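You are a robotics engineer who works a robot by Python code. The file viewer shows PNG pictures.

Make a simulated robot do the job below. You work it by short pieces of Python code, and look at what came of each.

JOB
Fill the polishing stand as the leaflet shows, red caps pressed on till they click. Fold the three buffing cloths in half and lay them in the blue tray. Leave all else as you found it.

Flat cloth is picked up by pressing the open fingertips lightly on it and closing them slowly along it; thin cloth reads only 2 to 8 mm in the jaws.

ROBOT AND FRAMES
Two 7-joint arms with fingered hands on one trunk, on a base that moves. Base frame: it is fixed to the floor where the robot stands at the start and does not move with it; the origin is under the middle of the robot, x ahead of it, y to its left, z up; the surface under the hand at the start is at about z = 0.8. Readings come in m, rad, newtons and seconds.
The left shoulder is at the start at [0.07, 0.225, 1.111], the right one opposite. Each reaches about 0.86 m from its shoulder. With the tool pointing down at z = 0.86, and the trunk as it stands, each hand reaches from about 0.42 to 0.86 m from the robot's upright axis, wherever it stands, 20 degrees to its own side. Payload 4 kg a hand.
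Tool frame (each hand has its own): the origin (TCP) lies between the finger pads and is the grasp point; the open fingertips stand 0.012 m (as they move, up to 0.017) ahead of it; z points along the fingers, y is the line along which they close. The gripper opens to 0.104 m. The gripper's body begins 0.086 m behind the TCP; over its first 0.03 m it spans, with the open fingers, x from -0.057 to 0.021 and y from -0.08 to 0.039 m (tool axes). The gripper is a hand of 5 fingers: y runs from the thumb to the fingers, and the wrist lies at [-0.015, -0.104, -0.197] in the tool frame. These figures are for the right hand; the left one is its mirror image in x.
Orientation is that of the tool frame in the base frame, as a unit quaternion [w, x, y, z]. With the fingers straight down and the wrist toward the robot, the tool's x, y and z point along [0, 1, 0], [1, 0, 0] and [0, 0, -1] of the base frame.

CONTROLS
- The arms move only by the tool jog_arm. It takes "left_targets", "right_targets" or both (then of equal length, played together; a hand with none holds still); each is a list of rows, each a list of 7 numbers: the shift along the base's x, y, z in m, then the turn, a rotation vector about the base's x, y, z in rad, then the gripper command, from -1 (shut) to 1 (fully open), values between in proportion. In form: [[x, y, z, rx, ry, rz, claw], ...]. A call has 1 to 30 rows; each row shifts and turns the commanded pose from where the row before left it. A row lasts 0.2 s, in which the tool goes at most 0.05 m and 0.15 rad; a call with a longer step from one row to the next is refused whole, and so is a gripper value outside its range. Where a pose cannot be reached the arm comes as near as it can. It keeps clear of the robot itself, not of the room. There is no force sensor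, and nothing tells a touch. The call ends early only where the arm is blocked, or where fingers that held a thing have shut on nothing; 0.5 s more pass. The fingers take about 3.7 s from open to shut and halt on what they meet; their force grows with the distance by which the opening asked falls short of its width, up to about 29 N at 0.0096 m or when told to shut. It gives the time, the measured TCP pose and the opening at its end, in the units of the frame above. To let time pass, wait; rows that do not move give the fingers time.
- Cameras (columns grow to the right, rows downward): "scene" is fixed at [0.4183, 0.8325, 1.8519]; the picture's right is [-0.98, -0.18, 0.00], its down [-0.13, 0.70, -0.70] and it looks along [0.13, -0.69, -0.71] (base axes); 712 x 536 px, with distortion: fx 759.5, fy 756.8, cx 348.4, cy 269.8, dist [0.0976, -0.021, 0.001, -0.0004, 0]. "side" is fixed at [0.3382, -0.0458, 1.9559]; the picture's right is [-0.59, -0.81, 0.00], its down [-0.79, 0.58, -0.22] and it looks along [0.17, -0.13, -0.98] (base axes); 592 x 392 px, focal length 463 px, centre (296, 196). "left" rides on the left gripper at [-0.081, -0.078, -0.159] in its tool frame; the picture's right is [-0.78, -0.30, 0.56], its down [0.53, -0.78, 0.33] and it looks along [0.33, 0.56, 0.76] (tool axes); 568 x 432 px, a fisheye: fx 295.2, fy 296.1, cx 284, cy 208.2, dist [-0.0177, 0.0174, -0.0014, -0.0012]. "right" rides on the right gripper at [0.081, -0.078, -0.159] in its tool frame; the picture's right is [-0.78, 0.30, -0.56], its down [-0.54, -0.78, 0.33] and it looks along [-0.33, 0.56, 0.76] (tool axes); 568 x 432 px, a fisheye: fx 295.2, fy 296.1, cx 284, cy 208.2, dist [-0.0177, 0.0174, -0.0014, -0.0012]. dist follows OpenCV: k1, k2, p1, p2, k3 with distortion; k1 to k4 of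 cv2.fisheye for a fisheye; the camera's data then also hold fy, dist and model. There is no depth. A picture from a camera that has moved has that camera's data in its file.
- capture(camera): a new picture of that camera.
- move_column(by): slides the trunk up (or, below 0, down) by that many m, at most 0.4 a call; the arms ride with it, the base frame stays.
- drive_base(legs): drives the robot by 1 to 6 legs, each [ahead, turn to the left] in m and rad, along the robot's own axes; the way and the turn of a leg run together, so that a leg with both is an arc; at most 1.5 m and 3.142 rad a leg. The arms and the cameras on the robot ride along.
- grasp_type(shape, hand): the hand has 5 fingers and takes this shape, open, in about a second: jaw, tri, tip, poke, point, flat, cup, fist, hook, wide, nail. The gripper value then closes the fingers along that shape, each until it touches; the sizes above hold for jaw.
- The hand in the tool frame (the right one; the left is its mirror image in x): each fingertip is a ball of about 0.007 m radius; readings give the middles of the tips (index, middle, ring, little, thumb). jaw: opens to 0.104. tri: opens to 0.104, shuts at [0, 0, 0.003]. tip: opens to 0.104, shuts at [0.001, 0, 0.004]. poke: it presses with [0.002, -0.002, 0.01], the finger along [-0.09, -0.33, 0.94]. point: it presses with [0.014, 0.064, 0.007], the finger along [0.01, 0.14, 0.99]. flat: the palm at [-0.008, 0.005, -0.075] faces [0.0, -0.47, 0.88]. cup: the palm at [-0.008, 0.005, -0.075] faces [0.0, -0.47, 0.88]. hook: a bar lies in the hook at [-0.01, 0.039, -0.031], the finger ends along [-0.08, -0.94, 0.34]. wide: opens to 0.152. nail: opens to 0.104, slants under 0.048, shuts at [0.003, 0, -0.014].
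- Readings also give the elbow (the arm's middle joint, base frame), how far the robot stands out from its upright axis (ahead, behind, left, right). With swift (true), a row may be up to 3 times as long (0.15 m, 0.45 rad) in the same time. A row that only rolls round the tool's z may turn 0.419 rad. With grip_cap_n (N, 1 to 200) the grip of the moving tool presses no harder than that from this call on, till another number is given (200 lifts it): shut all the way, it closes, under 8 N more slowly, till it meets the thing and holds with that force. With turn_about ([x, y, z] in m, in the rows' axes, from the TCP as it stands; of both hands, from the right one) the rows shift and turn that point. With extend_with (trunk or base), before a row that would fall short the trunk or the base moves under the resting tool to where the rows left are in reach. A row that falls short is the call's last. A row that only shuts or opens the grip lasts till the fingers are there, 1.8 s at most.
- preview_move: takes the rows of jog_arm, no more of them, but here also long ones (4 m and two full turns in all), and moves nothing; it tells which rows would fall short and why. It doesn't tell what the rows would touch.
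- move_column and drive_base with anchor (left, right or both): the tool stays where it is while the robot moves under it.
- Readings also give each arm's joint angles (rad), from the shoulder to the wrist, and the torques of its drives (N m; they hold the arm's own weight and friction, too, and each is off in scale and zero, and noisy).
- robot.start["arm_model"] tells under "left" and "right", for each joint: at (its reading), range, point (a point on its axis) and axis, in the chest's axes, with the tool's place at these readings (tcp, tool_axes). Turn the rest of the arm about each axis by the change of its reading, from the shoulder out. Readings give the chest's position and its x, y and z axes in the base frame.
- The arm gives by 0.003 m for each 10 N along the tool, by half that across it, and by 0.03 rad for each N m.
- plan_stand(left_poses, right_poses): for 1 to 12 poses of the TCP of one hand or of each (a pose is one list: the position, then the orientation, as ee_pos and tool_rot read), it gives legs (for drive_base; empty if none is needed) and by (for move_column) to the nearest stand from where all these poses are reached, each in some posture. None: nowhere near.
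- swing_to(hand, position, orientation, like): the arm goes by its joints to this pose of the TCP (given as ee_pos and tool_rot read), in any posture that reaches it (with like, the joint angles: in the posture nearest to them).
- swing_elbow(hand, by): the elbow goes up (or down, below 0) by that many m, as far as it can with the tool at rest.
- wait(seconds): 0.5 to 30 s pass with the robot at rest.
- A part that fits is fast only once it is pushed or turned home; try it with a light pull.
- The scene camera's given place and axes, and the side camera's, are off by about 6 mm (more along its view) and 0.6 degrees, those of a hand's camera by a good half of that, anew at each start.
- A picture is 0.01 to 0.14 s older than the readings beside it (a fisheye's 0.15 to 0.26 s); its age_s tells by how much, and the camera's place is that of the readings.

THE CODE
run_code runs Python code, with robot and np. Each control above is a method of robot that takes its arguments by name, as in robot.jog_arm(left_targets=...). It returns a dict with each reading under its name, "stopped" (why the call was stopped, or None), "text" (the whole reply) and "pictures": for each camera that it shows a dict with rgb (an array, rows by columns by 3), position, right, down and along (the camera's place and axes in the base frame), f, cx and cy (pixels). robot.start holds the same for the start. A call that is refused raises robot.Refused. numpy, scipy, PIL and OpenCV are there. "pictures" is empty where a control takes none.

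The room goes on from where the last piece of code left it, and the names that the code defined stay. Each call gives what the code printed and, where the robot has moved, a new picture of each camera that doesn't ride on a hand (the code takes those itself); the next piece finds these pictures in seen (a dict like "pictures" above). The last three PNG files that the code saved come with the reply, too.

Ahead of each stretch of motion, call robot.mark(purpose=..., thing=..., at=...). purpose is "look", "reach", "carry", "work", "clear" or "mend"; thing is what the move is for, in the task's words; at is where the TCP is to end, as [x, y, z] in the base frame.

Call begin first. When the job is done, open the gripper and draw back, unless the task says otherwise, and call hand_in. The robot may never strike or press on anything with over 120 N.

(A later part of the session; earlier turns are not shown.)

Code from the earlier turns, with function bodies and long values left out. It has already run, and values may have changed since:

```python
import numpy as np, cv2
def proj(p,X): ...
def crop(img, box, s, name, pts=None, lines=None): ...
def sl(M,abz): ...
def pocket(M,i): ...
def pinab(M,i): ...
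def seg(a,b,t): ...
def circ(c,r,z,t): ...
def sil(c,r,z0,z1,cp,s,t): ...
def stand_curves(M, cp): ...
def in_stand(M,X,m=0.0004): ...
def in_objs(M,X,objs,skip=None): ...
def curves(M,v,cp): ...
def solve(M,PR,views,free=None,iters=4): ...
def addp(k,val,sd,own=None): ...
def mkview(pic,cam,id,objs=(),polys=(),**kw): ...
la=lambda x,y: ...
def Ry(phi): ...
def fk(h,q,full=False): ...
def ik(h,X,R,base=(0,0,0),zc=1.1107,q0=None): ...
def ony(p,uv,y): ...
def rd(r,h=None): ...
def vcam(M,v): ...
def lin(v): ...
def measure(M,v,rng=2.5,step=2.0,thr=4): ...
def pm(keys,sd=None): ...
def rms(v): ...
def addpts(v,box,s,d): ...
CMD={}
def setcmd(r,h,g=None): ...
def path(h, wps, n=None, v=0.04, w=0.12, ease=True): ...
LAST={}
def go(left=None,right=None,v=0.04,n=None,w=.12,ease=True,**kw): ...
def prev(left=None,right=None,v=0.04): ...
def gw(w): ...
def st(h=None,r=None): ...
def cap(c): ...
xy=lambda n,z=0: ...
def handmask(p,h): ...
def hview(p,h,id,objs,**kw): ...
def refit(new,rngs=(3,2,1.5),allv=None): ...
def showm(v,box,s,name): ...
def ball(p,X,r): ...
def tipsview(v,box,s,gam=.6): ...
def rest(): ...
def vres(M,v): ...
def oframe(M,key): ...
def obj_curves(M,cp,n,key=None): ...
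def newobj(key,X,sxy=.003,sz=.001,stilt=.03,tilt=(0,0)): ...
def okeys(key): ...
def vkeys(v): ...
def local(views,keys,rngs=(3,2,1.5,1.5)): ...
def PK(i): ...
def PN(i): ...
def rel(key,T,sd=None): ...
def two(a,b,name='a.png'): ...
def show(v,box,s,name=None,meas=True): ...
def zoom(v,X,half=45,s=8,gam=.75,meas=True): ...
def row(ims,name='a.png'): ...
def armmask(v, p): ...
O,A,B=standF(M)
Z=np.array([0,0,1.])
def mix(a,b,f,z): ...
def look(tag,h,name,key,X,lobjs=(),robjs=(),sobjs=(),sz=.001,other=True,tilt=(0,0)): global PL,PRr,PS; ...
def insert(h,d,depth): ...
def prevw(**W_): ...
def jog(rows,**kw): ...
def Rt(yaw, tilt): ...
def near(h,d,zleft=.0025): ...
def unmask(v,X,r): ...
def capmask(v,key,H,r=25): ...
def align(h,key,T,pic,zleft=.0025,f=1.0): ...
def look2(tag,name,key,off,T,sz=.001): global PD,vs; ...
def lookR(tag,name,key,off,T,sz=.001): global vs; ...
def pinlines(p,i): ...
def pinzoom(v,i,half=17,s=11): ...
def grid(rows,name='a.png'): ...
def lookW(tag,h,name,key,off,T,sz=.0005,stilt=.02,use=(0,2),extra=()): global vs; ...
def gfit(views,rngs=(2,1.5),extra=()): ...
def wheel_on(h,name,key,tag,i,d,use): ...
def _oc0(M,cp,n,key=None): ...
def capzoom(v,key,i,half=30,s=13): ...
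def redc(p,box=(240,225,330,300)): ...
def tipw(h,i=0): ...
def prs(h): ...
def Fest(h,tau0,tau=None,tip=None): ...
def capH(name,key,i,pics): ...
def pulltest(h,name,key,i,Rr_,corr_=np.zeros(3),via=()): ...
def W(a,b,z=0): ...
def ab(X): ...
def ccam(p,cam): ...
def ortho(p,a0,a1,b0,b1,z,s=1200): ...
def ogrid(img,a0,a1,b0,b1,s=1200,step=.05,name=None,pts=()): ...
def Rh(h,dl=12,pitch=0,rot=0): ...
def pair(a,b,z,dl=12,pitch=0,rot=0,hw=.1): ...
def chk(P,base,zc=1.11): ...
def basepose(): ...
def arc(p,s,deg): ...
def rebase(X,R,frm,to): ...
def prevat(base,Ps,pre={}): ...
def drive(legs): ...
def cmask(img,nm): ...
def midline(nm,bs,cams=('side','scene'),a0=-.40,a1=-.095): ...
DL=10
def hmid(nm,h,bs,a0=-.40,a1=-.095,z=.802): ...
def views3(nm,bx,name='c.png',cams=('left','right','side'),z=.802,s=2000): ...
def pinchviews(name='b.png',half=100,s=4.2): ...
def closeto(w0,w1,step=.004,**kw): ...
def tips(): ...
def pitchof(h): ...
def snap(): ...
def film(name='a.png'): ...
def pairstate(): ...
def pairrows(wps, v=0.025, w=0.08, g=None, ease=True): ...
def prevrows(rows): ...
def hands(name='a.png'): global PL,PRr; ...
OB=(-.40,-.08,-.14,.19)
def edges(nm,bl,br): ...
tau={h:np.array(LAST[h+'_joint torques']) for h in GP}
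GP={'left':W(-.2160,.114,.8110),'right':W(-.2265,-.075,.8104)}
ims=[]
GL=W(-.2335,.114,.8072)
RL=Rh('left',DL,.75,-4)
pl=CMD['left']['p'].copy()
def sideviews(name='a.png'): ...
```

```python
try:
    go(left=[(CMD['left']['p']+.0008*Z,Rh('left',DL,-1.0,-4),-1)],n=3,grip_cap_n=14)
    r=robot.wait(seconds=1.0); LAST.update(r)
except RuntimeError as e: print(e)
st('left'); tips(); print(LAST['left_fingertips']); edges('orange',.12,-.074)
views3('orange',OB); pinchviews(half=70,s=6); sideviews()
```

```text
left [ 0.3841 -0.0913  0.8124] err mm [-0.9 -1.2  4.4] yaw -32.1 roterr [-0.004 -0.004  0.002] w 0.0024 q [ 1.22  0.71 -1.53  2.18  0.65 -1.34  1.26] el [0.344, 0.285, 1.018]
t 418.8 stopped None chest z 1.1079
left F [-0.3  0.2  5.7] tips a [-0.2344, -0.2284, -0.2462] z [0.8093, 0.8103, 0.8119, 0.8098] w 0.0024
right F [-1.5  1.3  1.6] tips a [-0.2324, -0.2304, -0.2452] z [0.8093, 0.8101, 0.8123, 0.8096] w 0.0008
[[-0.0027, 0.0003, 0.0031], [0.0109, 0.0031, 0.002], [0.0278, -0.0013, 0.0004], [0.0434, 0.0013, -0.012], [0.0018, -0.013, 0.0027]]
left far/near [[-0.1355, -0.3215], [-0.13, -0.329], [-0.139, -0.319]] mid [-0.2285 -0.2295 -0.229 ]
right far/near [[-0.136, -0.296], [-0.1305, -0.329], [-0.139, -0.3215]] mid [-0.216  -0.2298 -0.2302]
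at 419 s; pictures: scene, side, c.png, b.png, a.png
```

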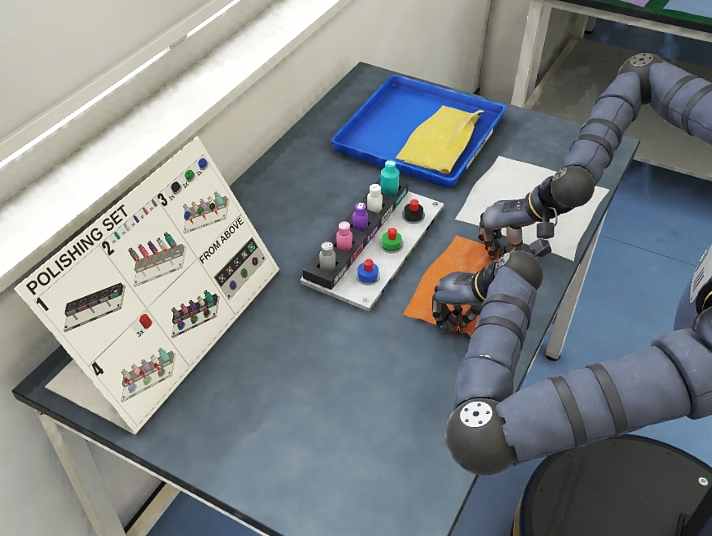

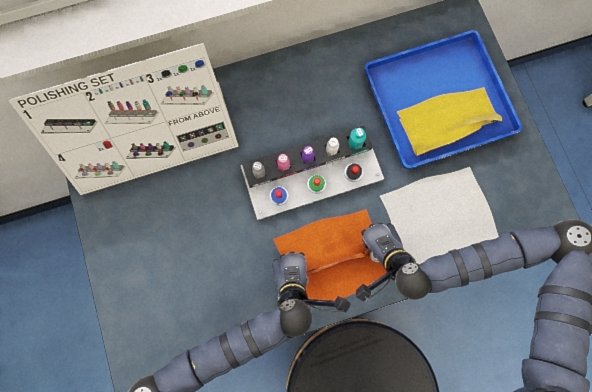

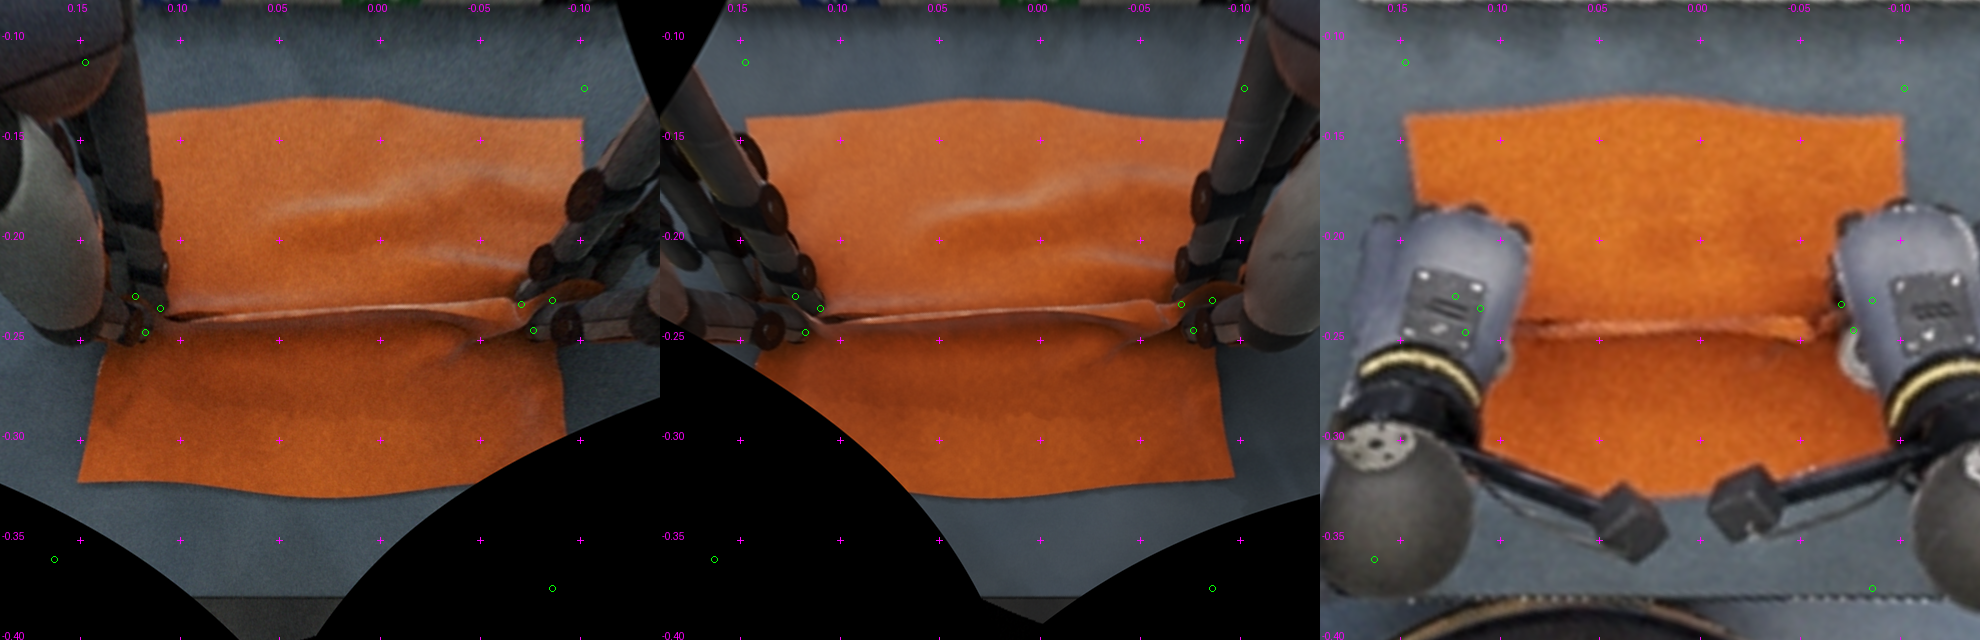

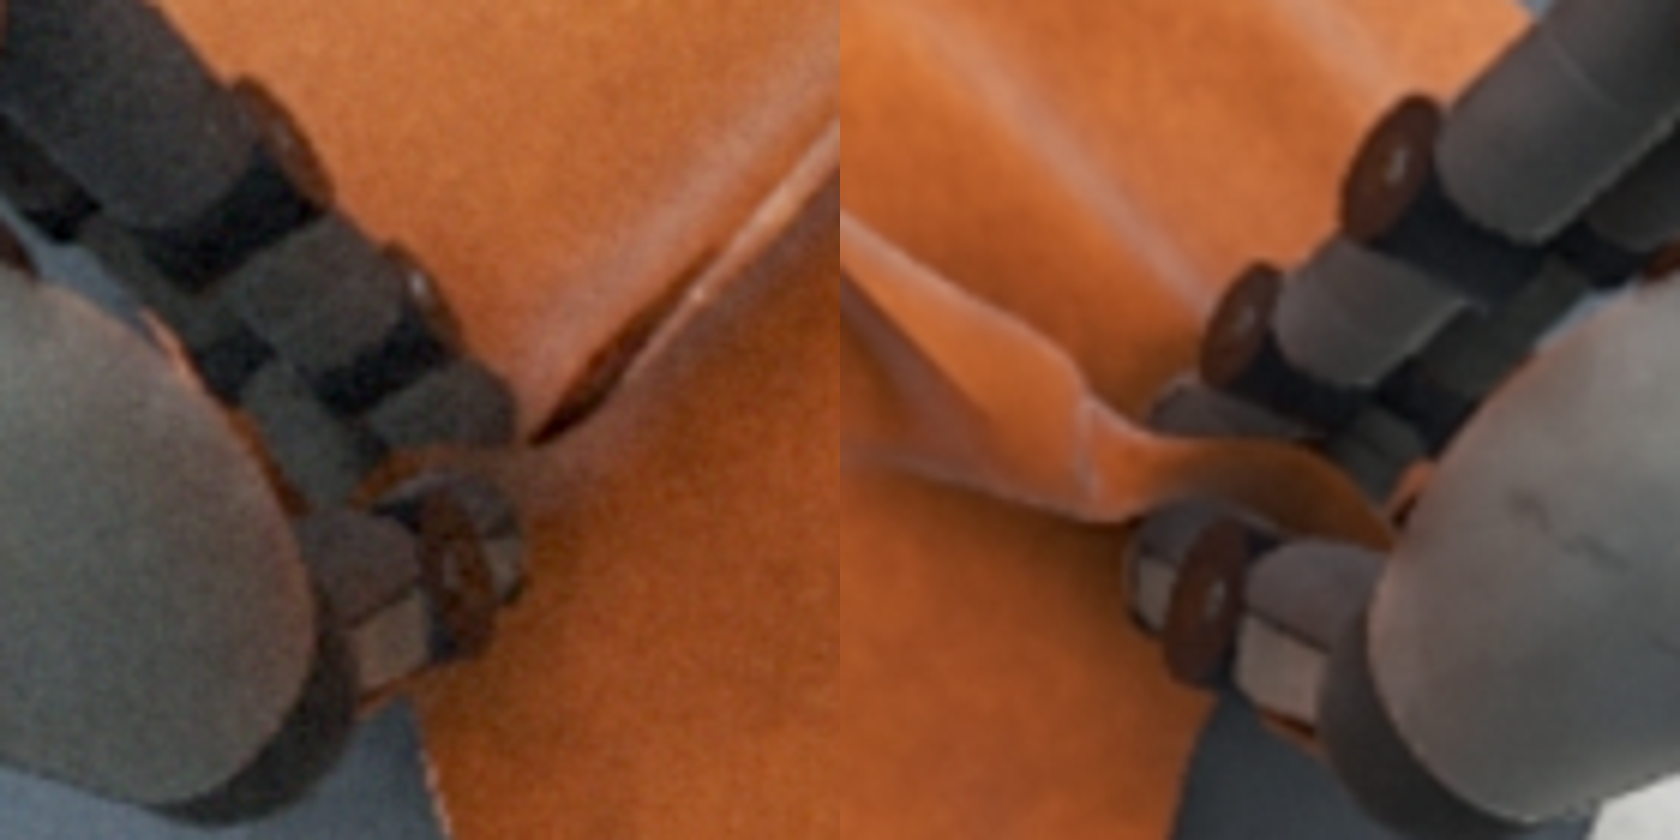

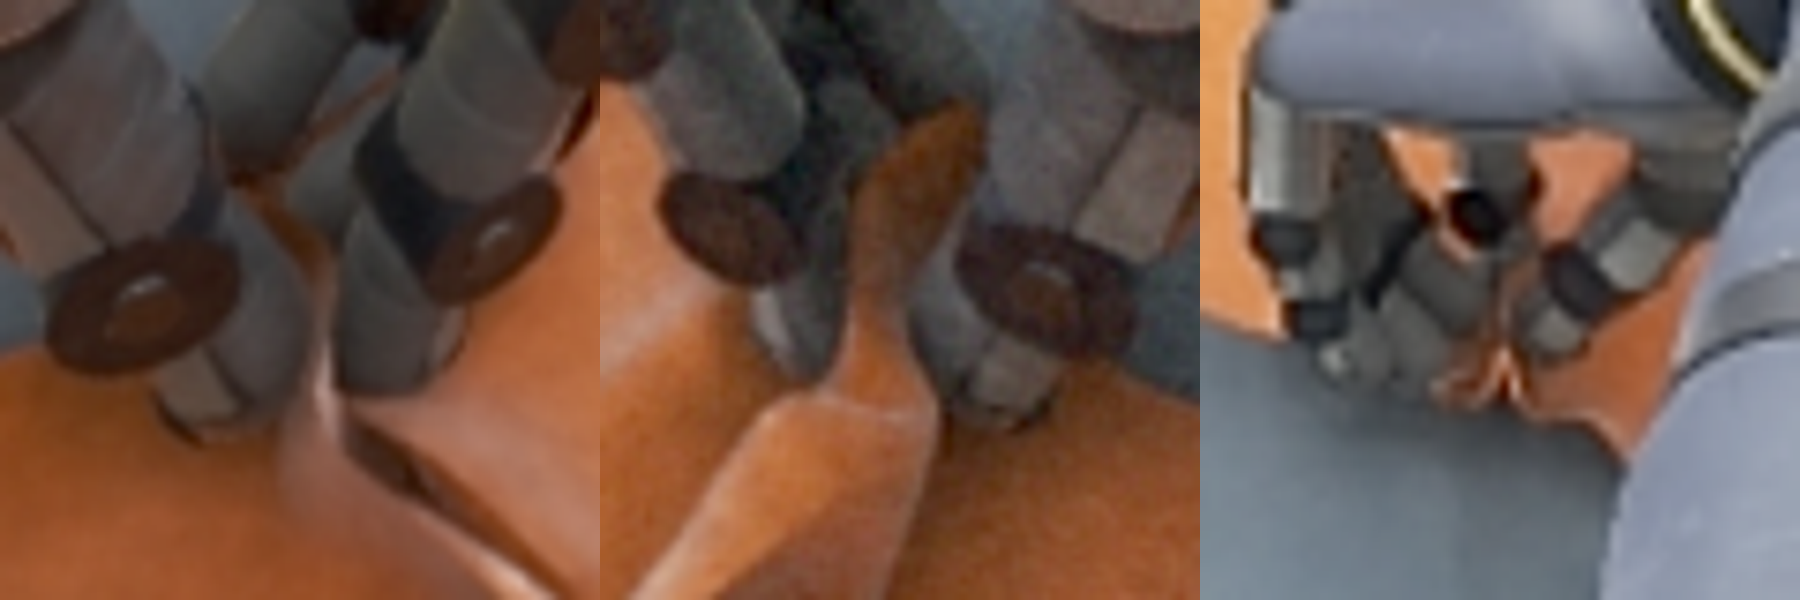

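```python
OPEN=.085; TP=4.0
RG={h:Rh(h,DL,TP,0) for h in GP}
def thumbpose(h,a,b,press=.002,w=OPEN,R=None,z0=.8088):
    R=RG[h] if R is None else R; t=np.array([0,-(w/2+.0085),.0026 if w<.09 else .0018])
    return W(a,b,z0-press)-R@t
TH={'left':thumbpose('left',-.268,.119),'right':thumbpose('right',-.268,-.072)}
print({h:(ab(TH[h]),TH[h][2]) for h in TH})
robot.mark(purpose='mend',thing='orange buffing cloth',at=TH['right'].tolist())
jog({h:[[0,0,.004,0,0,0,gw(.012)],[0,0,.002,0,0,0,gw(.016)]] for h in GP},grip_cap_n=200)
go(**{h:[(mix(CMD[h]['p'],TH[h],.5,.823),RG[h],gw(.06)),(TH[h]+.009*Z,RG[h],gw(OPEN)),(TH[h]+.008*Z,RG[h],gw(OPEN))] for h in GP},n=11)
st(); tau={h:np.array(LAST[h+'_joint torques']) for h in GP}; tips()
go(**{h:[(TH[h],None,None)] for h in GP},v=.004); st(); tips(); edges('orange',.12,-.074); pinchviews('a.png')
go(**{h:[(TH[h]-.021*A,None,None)] for h in GP},v=.005); st(); tips(); edges('orange',.12,-.074)
views3('orange',OB); pinchviews()
```

```text
{'left': (array([-0.2181,  0.1101]), np.float64(0.8128971990551419)), 'right': (array([-0.2181, -0.0631]), np.float64(0.8128971990551419))}
left [ 0.3986 -0.0981  0.8212] err mm [0.2 0.5 0.3] yaw -28.5 roterr [ 0.003  0.001 -0.005] w 0.0875 q [ 1.21  0.68 -1.52  2.18  0.55 -1.4   1.33] el [0.346, 0.276, 1.014]
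right [ 0.344  -0.2624  0.8214] err mm [-0.2  0.8  0.5] yaw -8.1 roterr [ 0.004 -0.002  0.002] w 0.0845 q [ 1.44  0.74 -1.78  2.23  0.58 -1.32  1.53] el [0.106, -0.54, 1.07]
t 422.5 stopped None chest z 1.1085
left F [0. 0. 0.] tips a [-0.171, -0.1681, -0.2682] z [0.8197, 0.8201, 0.8246, 0.8149] w 0.0875
right F [0. 0. 0.] tips a [-0.171, -0.1672, -0.2668] z [0.8211, 0.8216, 0.824, 0.8157] w 0.0845
left [ 0.3979 -0.0986  0.8145] err mm [-0.5  0.   1.6] yaw -28.5 roterr [ 0.003  0.004 -0.005] w 0.0872 q [ 1.19  0.68 -1.53  2.17  0.53 -1.39  1.33] el [0.345, 0.2751, 1.011]
right [ 0.3435 -0.2622  0.8148] err mm [-0.7  1.   1.9] yaw -8.1 roterr [ 0.004 -0.002  0.002] w 0.0845 q [ 1.42  0.74 -1.79  2.22  0.56 -1.31  1.54] el [0.106, -0.54, 1.066]
t 423.4 stopped None chest z 1.1087
left F [-0.1  0.3  2.2] tips a [-0.1714, -0.1687, -0.2687] z [0.8136, 0.8132, 0.8177, 0.8083] w 0.0872
right F [0.6 0.6 1.6] tips a [-0.1715, -0.1677, -0.2674] z [0.8145, 0.815, 0.8174, 0.8091] w 0.0845
left far/near [[-0.17, -0.322], [-0.13, -0.3285], [-0.1395, -0.2965]] mid [-0.246  -0.2292 -0.218 ]
right far/near [[-0.1365, -0.3045], [-0.1305, -0.329], [-0.1715, -0.321]] mid [-0.2205 -0.2298 -0.2462]
left [ 0.3798 -0.0923  0.8147] err mm [ 1.3 -0.3  1.8] yaw -28.5 roterr [ 0.003  0.004 -0.005] w 0.0883 q [ 1.19  0.69 -1.55  2.24  0.51 -1.43  1.38] el [0.344, 0.279, 1.01]
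right [ 0.325  -0.2572  0.8146] err mm [ 0.8 -0.6  1.7] yaw -8.1 roterr [ 0.004 -0.002  0.002] w 0.0851 q [ 1.4   0.74 -1.79  2.28  0.53 -1.36  1.57] el [0.103, -0.541, 1.062]
t 424.8 stopped None chest z 1.1083
left F [ 3.5 -0.6  1.5] tips a [-0.1906, -0.1878, -0.2879] z [0.8138, 0.8134, 0.8179, 0.8085] w 0.0883
right F [ 3.2 -0.4  2.2] tips a [-0.1907, -0.1868, -0.2881] z [0.8143, 0.8148, 0.8172, 0.808] w 0.0851
left far/near [[-0.1355, -0.3285], [-0.1295, -0.3305], [-0.139, -0.3155]] mid [-0.232  -0.23   -0.2272]
right far/near [[-0.1365, -0.323], [-0.1305, -0.331], [-0.14, -0.3335]] mid [-0.2298 -0.2308 -0.2368]
at 425 s; pictures: scene, side, a.png, c.png, b.png
```

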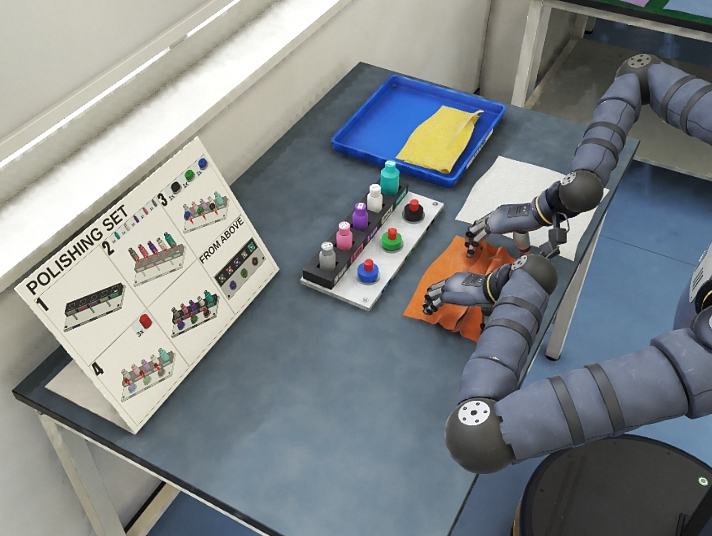

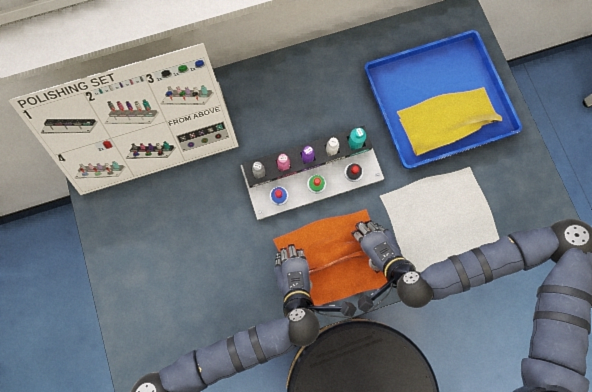

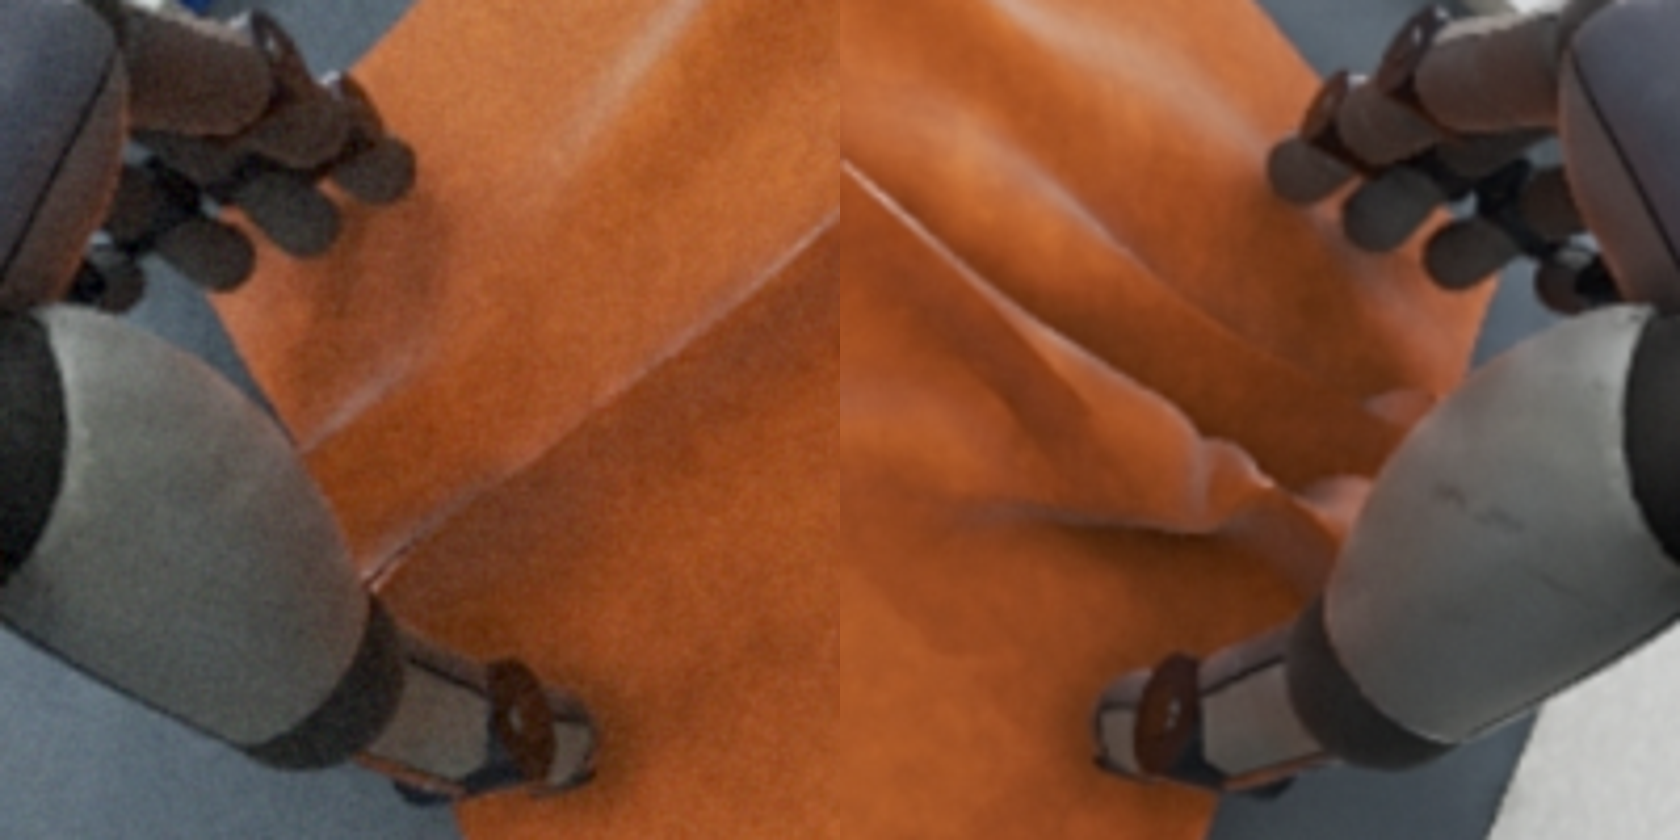

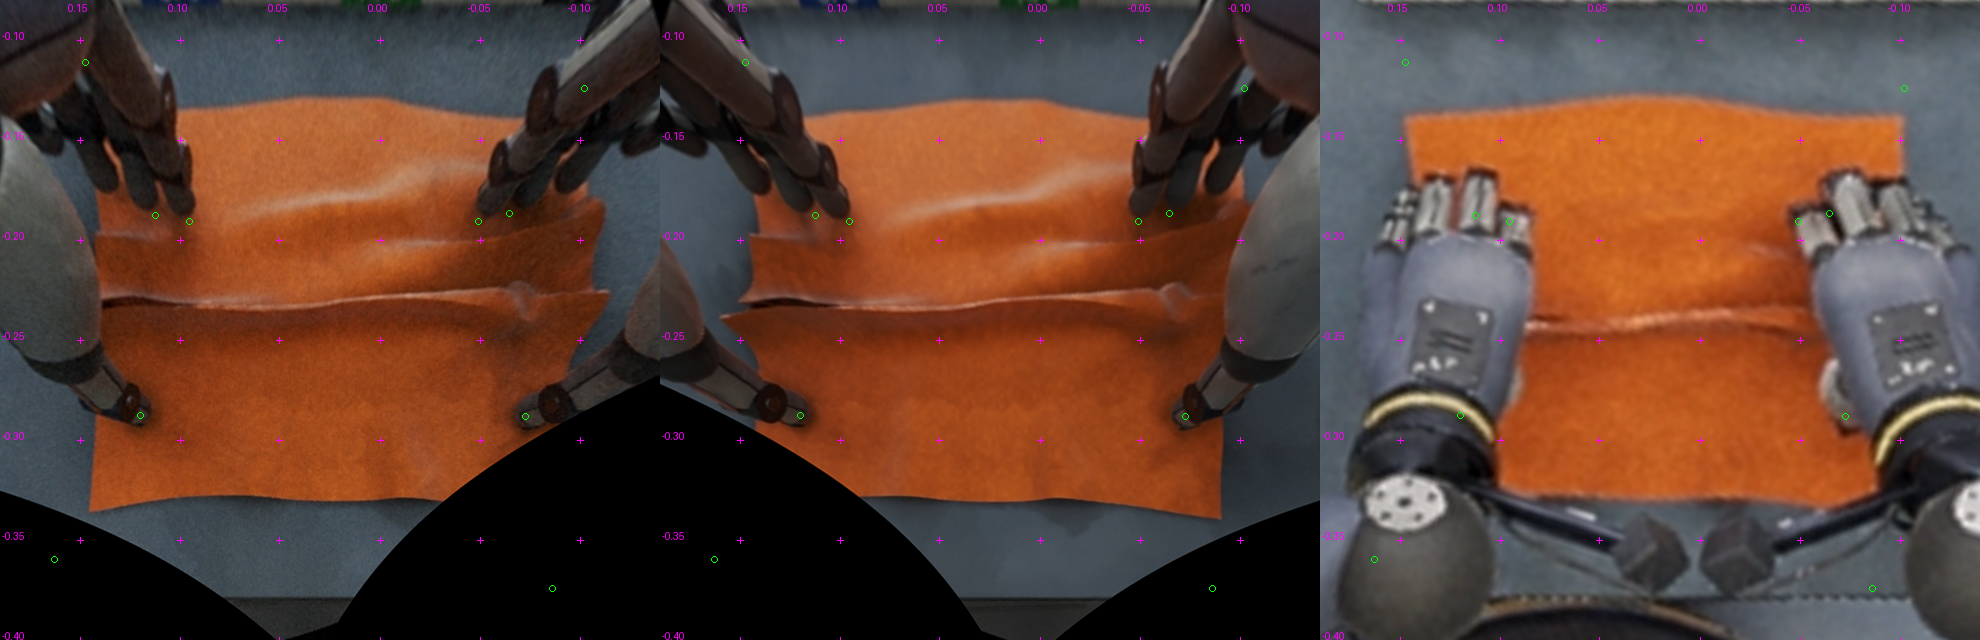

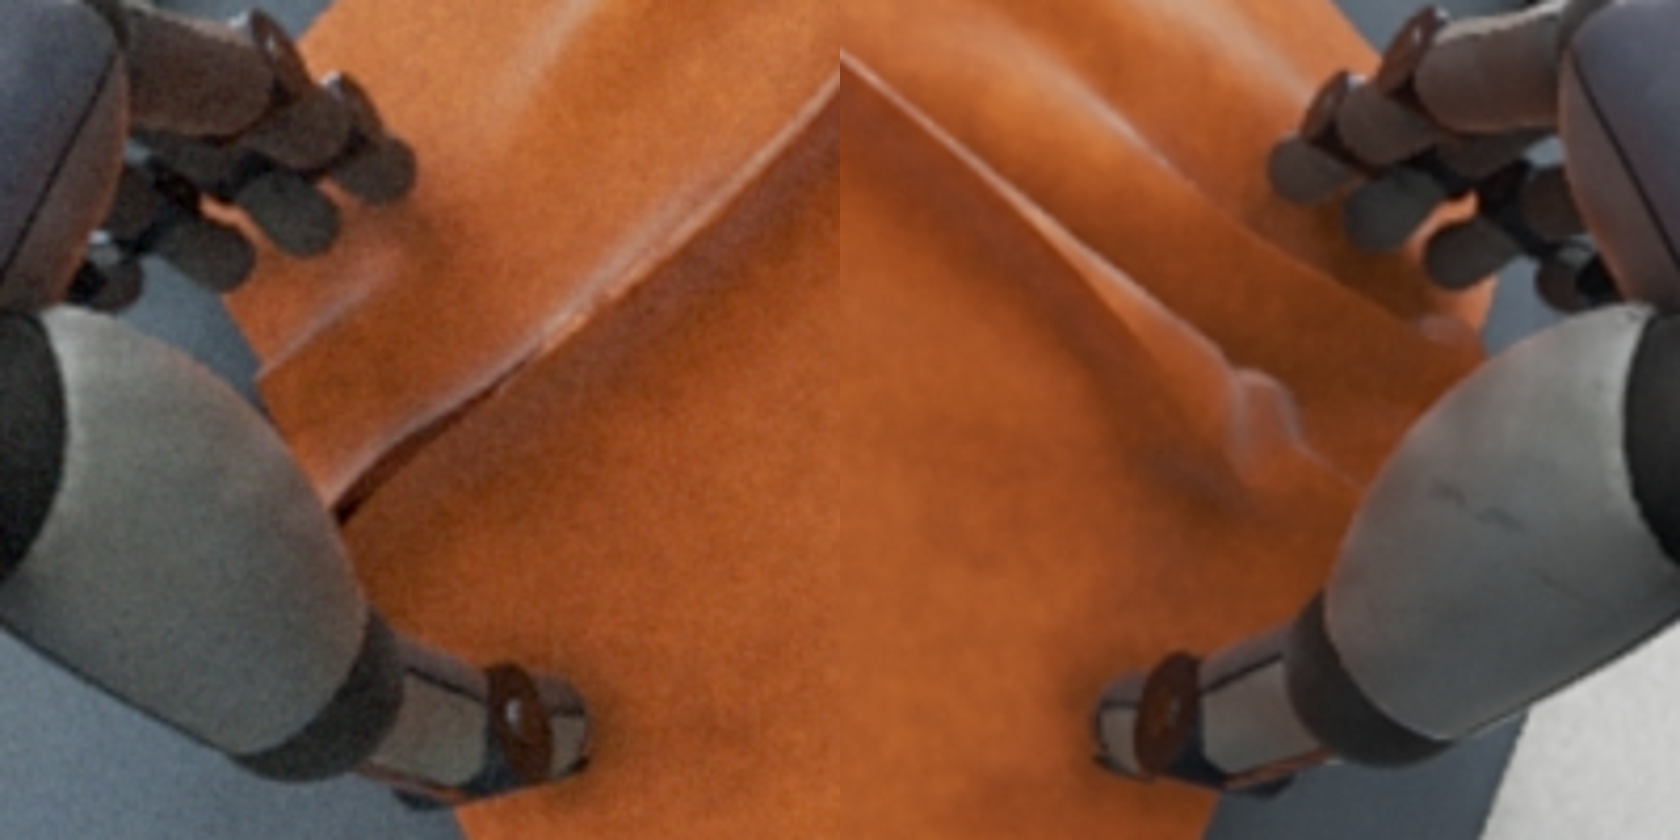

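```python
RG={h:Rh(h,19,10,0) for h in GP}
tb={h:ab(tipw(h,4))[1] for h in GP}
TH={h:thumbpose(h,-.333,tb[h],press=.002) for h in GP}; T1={h:thumbpose(h,-.303,tb[h],press=.002) for h in GP}
wl={h:[(T1[h],RG[h],None),(TH[h],None,None)] for h in GP}; prevw(**wl)
robot.mark(purpose='mend',thing='orange buffing cloth',at=TH['right'].tolist())
go(**wl,v=.006,w=.05); st(); tips(); edges('orange',.12,-.074)
views3('orange',OB); hands()
```

```text
every row is in reach
left fingertips at the last pose, as now bent (base frame): [[0.367, -0.118, 0.821], [0.377, -0.105, 0.822], [0.387, -0.091, 0.827], [0.392, -0.079, 0.843], [0.292, -0.053, 0.806]]
right fingertips at the last pose, as now bent (base frame): [[0.33, -0.229, 0.822], [0.331, -0.245, 0.823], [0.331, -0.262, 0.827], [0.328, -0.275, 0.843], [0.232, -0.236, 0.807]]
left [ 0.3336 -0.0845  0.8201] err mm [ 1.9 -0.3  2.4] yaw -37.6 roterr [ 0.001 -0.002 -0.002] w 0.088 q [ 1.16  0.73 -1.63  2.42  0.31 -1.45  1.36] el [0.336, 0.292, 1.004]
right [ 0.2821 -0.2358  0.8197] err mm [ 0.2 -0.3  2. ] yaw 1.2 roterr [-0.001  0.001  0.002] w 0.0845 q [ 1.38  0.76 -1.87  2.46  0.32 -1.42  1.56] el [0.097, -0.543, 1.054]
t 427.4 stopped None chest z 1.1081
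left F [ 5.2 -2.4  2.7] tips a [-0.2399, -0.2346, -0.3299] z [0.8239, 0.8243, 0.8296, 0.8075] w 0.088
right F [5.9 0.9 3.4] tips a [-0.2411, -0.235, -0.3329] z [0.8237, 0.8251, 0.8283, 0.8081] w 0.0845
left far/near [[-0.2135, -0.3565], [-0.1315, -0.363], [-0.142, -0.3695]] mid [-0.285  -0.2472 -0.2558]
right far/near [[-0.1405, -0.358], [-0.1345, -0.364], [-0.218, -0.371]] mid [-0.2492 -0.2492 -0.2945]
at 427 s; pictures: scene, side, c.png, a.png
```

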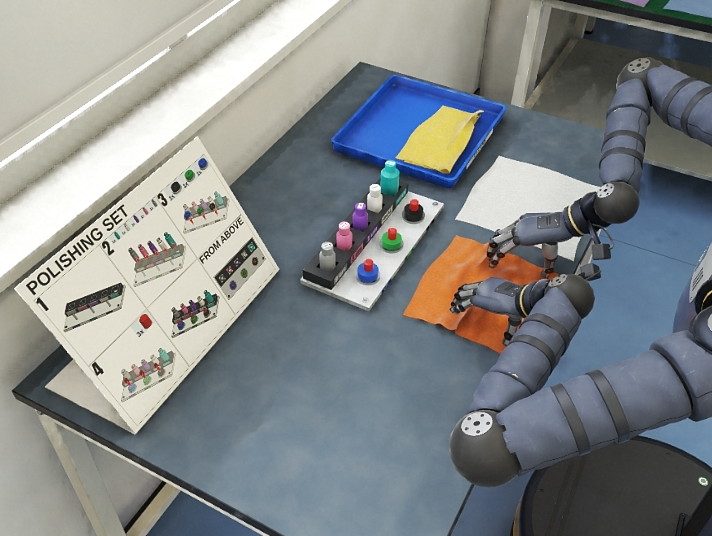

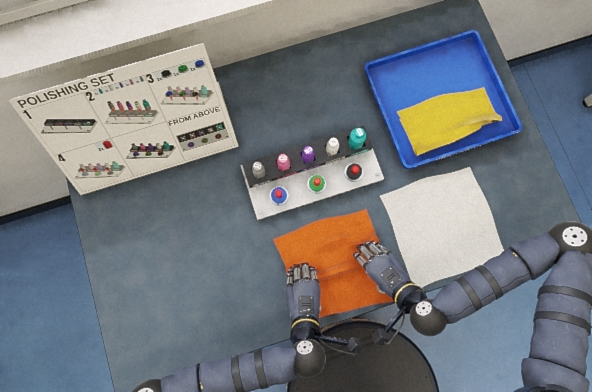

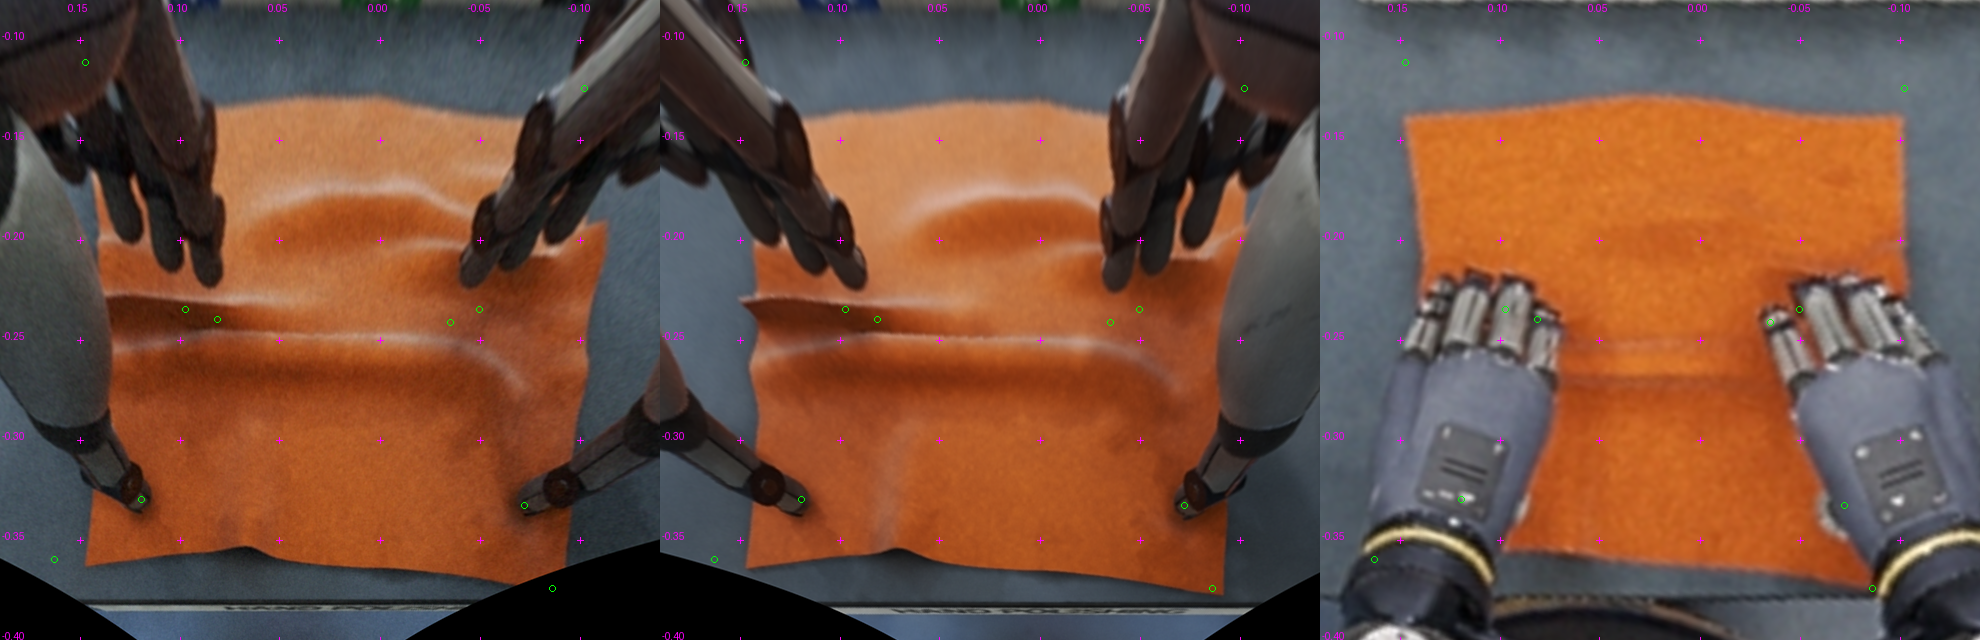

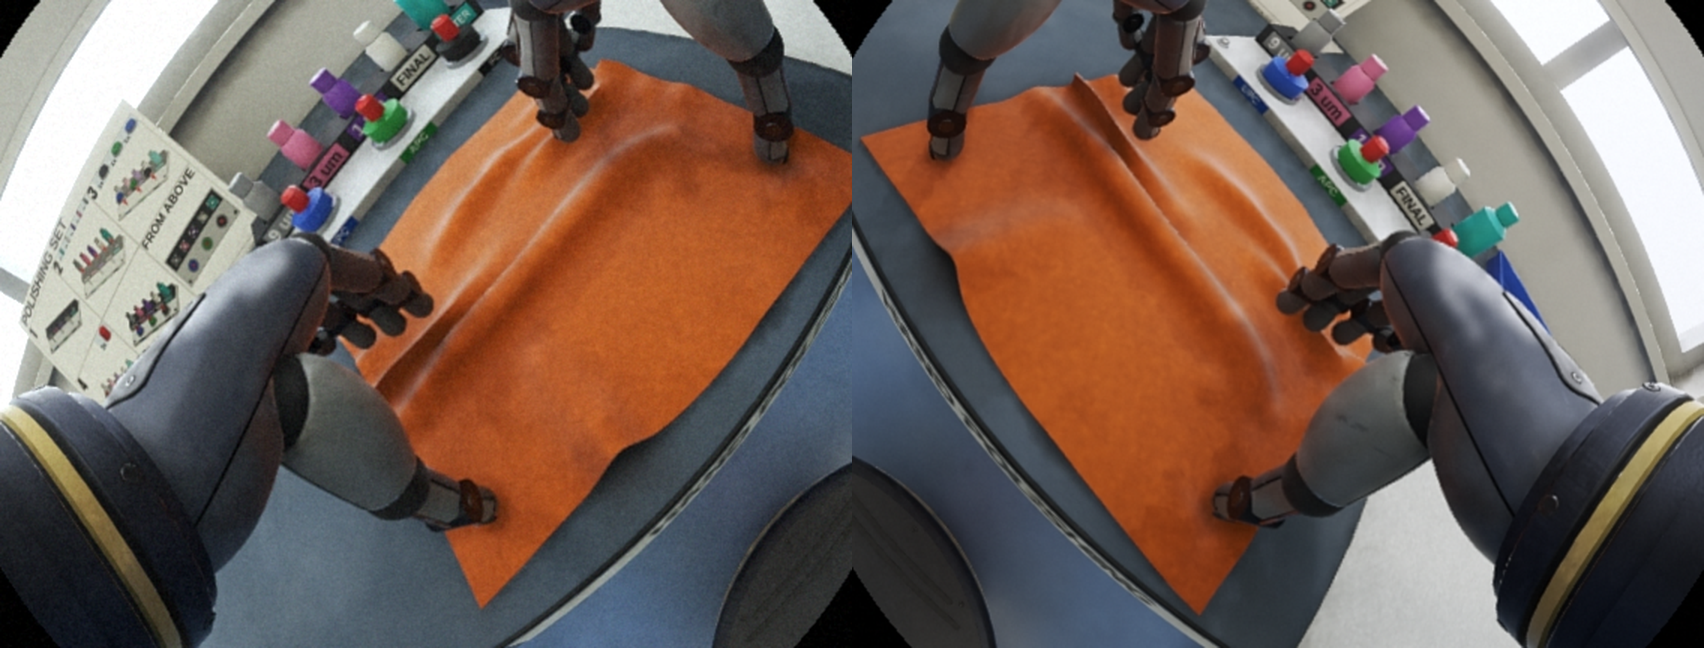

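```python
RG={h:Rh(h,19,6.5,0) for h in GP}
TH={'left':thumbpose('left',-.363,tb['left']+.002,press=.002),'right':thumbpose('right',-.355,tb['right']-.002,press=.002)}
wl={h:[(TH[h],RG[h],None)] for h in GP}; prevw(**wl)
try: go(**wl,v=.006,w=.05)
except RuntimeError as e: print(e)
st(); tips(); edges('orange',.12,-.074)
OB=(-.42,-.10,-.14,.19); views3('orange',OB); hands()
```

```text
every row is in reach
left fingertips at the last pose, as now bent (base frame): [[0.34, -0.107, 0.816], [0.35, -0.094, 0.816], [0.361, -0.08, 0.821], [0.367, -0.068, 0.836], [0.266, -0.043, 0.806]]
right fingertips at the last pose, as now bent (base frame): [[0.309, -0.224, 0.816], [0.31, -0.241, 0.817], [0.31, -0.258, 0.821], [0.308, -0.271, 0.837], [0.21, -0.23, 0.807]]
left [ 0.3049 -0.0732  0.8168] err mm [ 0.5 -0.1  2. ] yaw -37.6 roterr [-0.001 -0.002 -0.004] w 0.0861 q [ 1.13  0.74 -1.63  2.48  0.35 -1.5   1.38] el [0.333, 0.295, 0.998]
right [ 0.2617 -0.2305  0.8167] err mm [0.8 0.2 1.9] yaw 0.9 roterr [-0.001  0.003  0.001] w 0.0864 q [ 1.36  0.76 -1.86  2.5   0.38 -1.44  1.57] el [0.096, -0.544, 1.051]
t 429.0 stopped None chest z 1.1081
left F [ 4.6 -2.2  2.4] tips a [-0.2706, -0.2652, -0.3627] z [0.8181, 0.8181, 0.823, 0.8067] w 0.0861
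right F [6.5 1.4 4.1] tips a [-0.2619, -0.2558, -0.3541] z [0.8179, 0.8189, 0.8218, 0.8087] w 0.0864
left far/near [[-0.1465, -0.3885], [-0.1425, -0.3905], [-0.154, -0.3925]] mid [-0.2675 -0.2665 -0.2732]
right far/near [[-0.1455, -0.388], [-0.142, -0.3905], [-0.2475, -0.3925]] mid [-0.2668 -0.2662 -0.32  ]
at 429 s; pictures: scene, side, c.png, a.png
```

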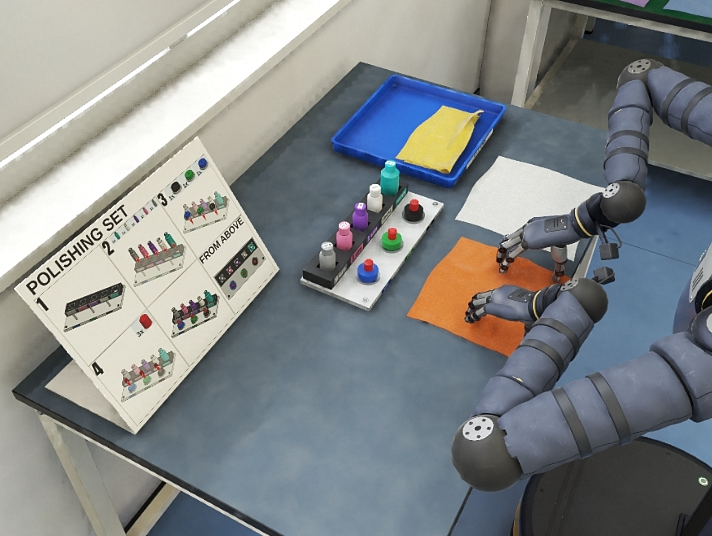

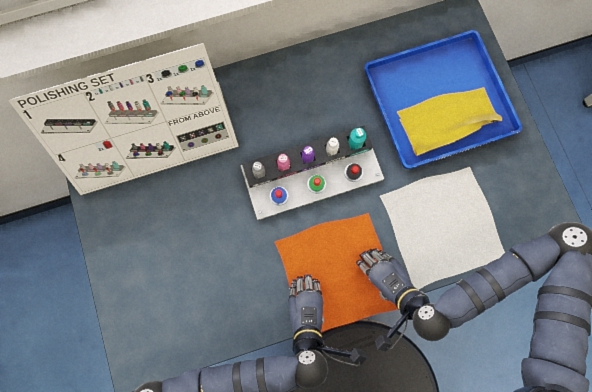

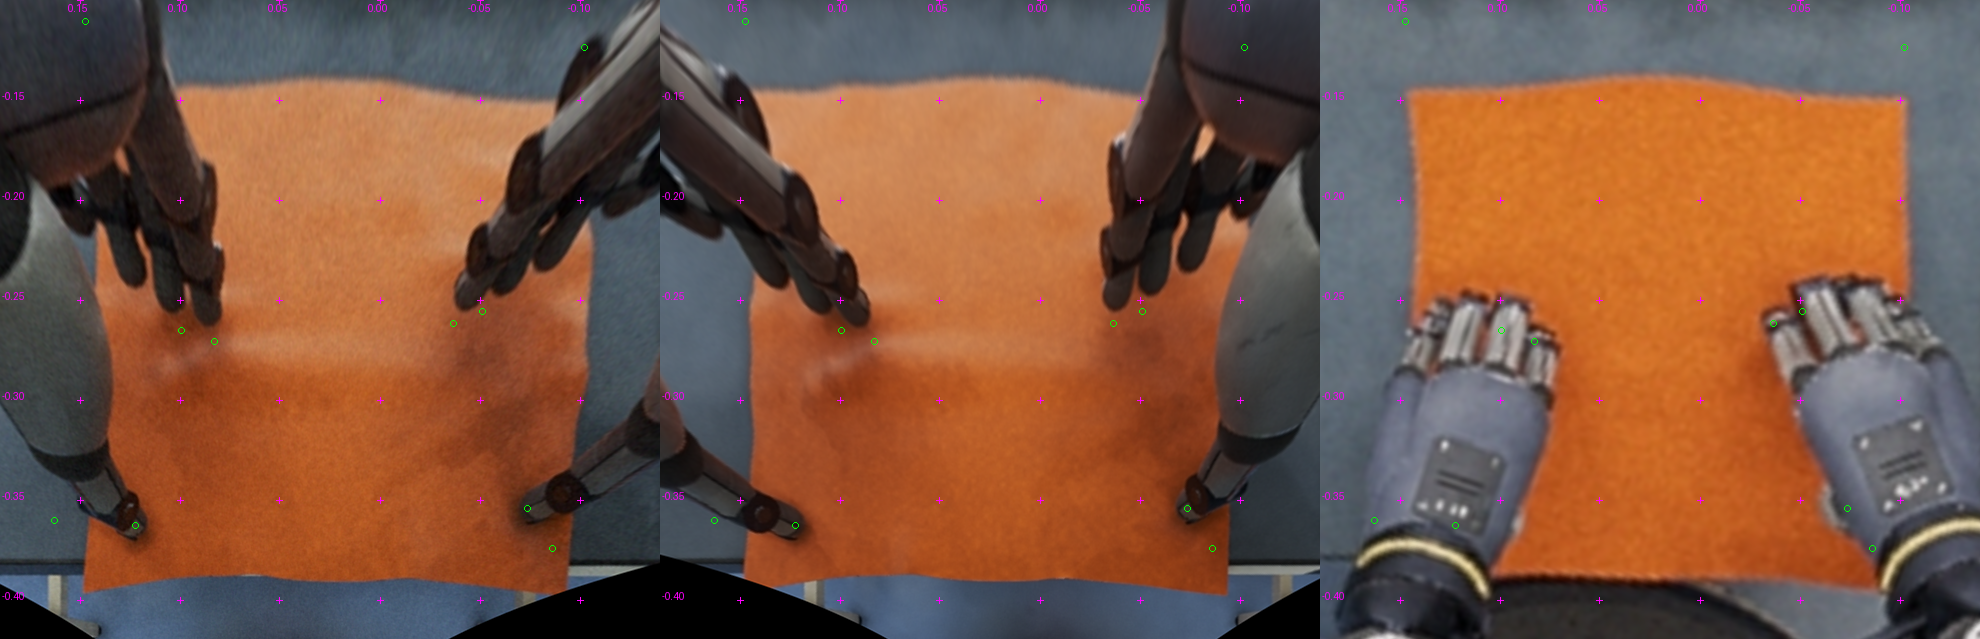

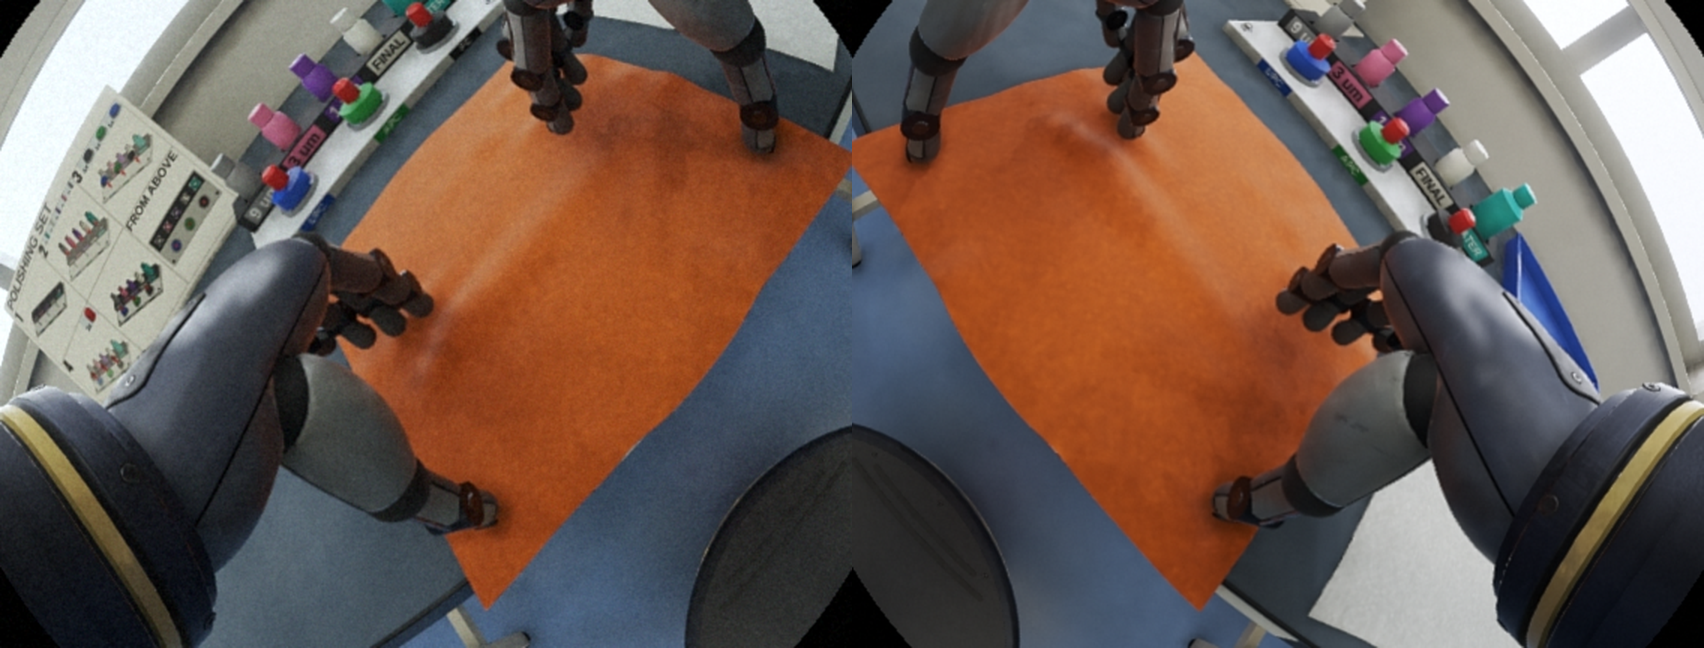

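```python
RG={h:Rh(h,16,5,0) for h in GP}
TH={'left':thumbpose('left',-.303,.122,press=.0018),'right':thumbpose('right',-.3075,-.082,press=.0018)}
robot.mark(purpose='reach',thing='orange buffing cloth',at=TH['right'].tolist())
go(**{h:[(CMD[h]['p']+.007*Z+.003*A,None,None),(TH[h]+.009*Z-.004*A,RG[h],None),(TH[h],None,None)] for h in GP},v=.009); st(); tips()
robot.mark(purpose='work',thing='orange buffing cloth',at=(TH['right']+.048*A).tolist())
go(**{h:[(TH[h]+.03*A,None,None)] for h in GP},v=.005); st(); tips(); edges('orange',.12,-.08)
views3('orange',OB); hands()
```

```text
left [ 0.3627 -0.0886  0.8156] err mm [-0.5  0.7  1.7] yaw -34.2 roterr [-0.    -0.002  0.001] w 0.0856 q [ 1.18  0.73 -1.57  2.3   0.48 -1.39  1.32] el [0.339, 0.29, 1.01]
right [ 0.3027 -0.2545  0.815 ] err mm [-1.2  0.5  1.1] yaw -2.1 roterr [-0.003  0.004  0.001] w 0.0837 q [ 1.4   0.8  -1.82  2.36  0.49 -1.32  1.51] el [0.089, -0.55, 1.063]
t 431.4 stopped None chest z 1.1081
left F [-0.3 -0.5  2.6] tips a [-0.2097, -0.2053, -0.3042] z [0.8157, 0.8155, 0.8202, 0.8067] w 0.0856
right F [1.6 0.6 2.3] tips a [-0.2144, -0.209, -0.3086] z [0.8151, 0.8159, 0.8186, 0.8083] w 0.0837
left [ 0.3903 -0.098   0.8155] err mm [-1.4  0.7  1.6] yaw -34.2 roterr [0.002 0.002 0.001] w 0.0837 q [ 1.2   0.71 -1.54  2.2   0.52 -1.33  1.26] el [0.343, 0.285, 1.013]
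right [ 0.3307 -0.2636  0.8154] err mm [-1.7  0.8  1.5] yaw -2.1 roterr [0.    0.001 0.001] w 0.0848 q [ 1.44  0.79 -1.82  2.27  0.53 -1.24  1.46] el [0.092, -0.549, 1.07]
t 433.3 stopped None chest z 1.1071
left F [-0.6 -1.8  0.5] tips a [-0.1805, -0.1761, -0.2718] z [0.8154, 0.8152, 0.8199, 0.8088] w 0.0837
right F [-3.5 -1.7  4.2] tips a [-0.185, -0.1796, -0.2777] z [0.8156, 0.8164, 0.8191, 0.8082] w 0.0848
left far/near [[-0.174, -0.362], [-0.139, -0.366], [-0.1825, -0.312]] mid [-0.268  -0.2525 -0.2472]
right far/near [[-0.1765, -0.323], [-0.1395, -0.366], [-0.178, -0.366]] mid [-0.2498 -0.2528 -0.272 ]
at 433 s; pictures: scene, side, c.png, a.png
```

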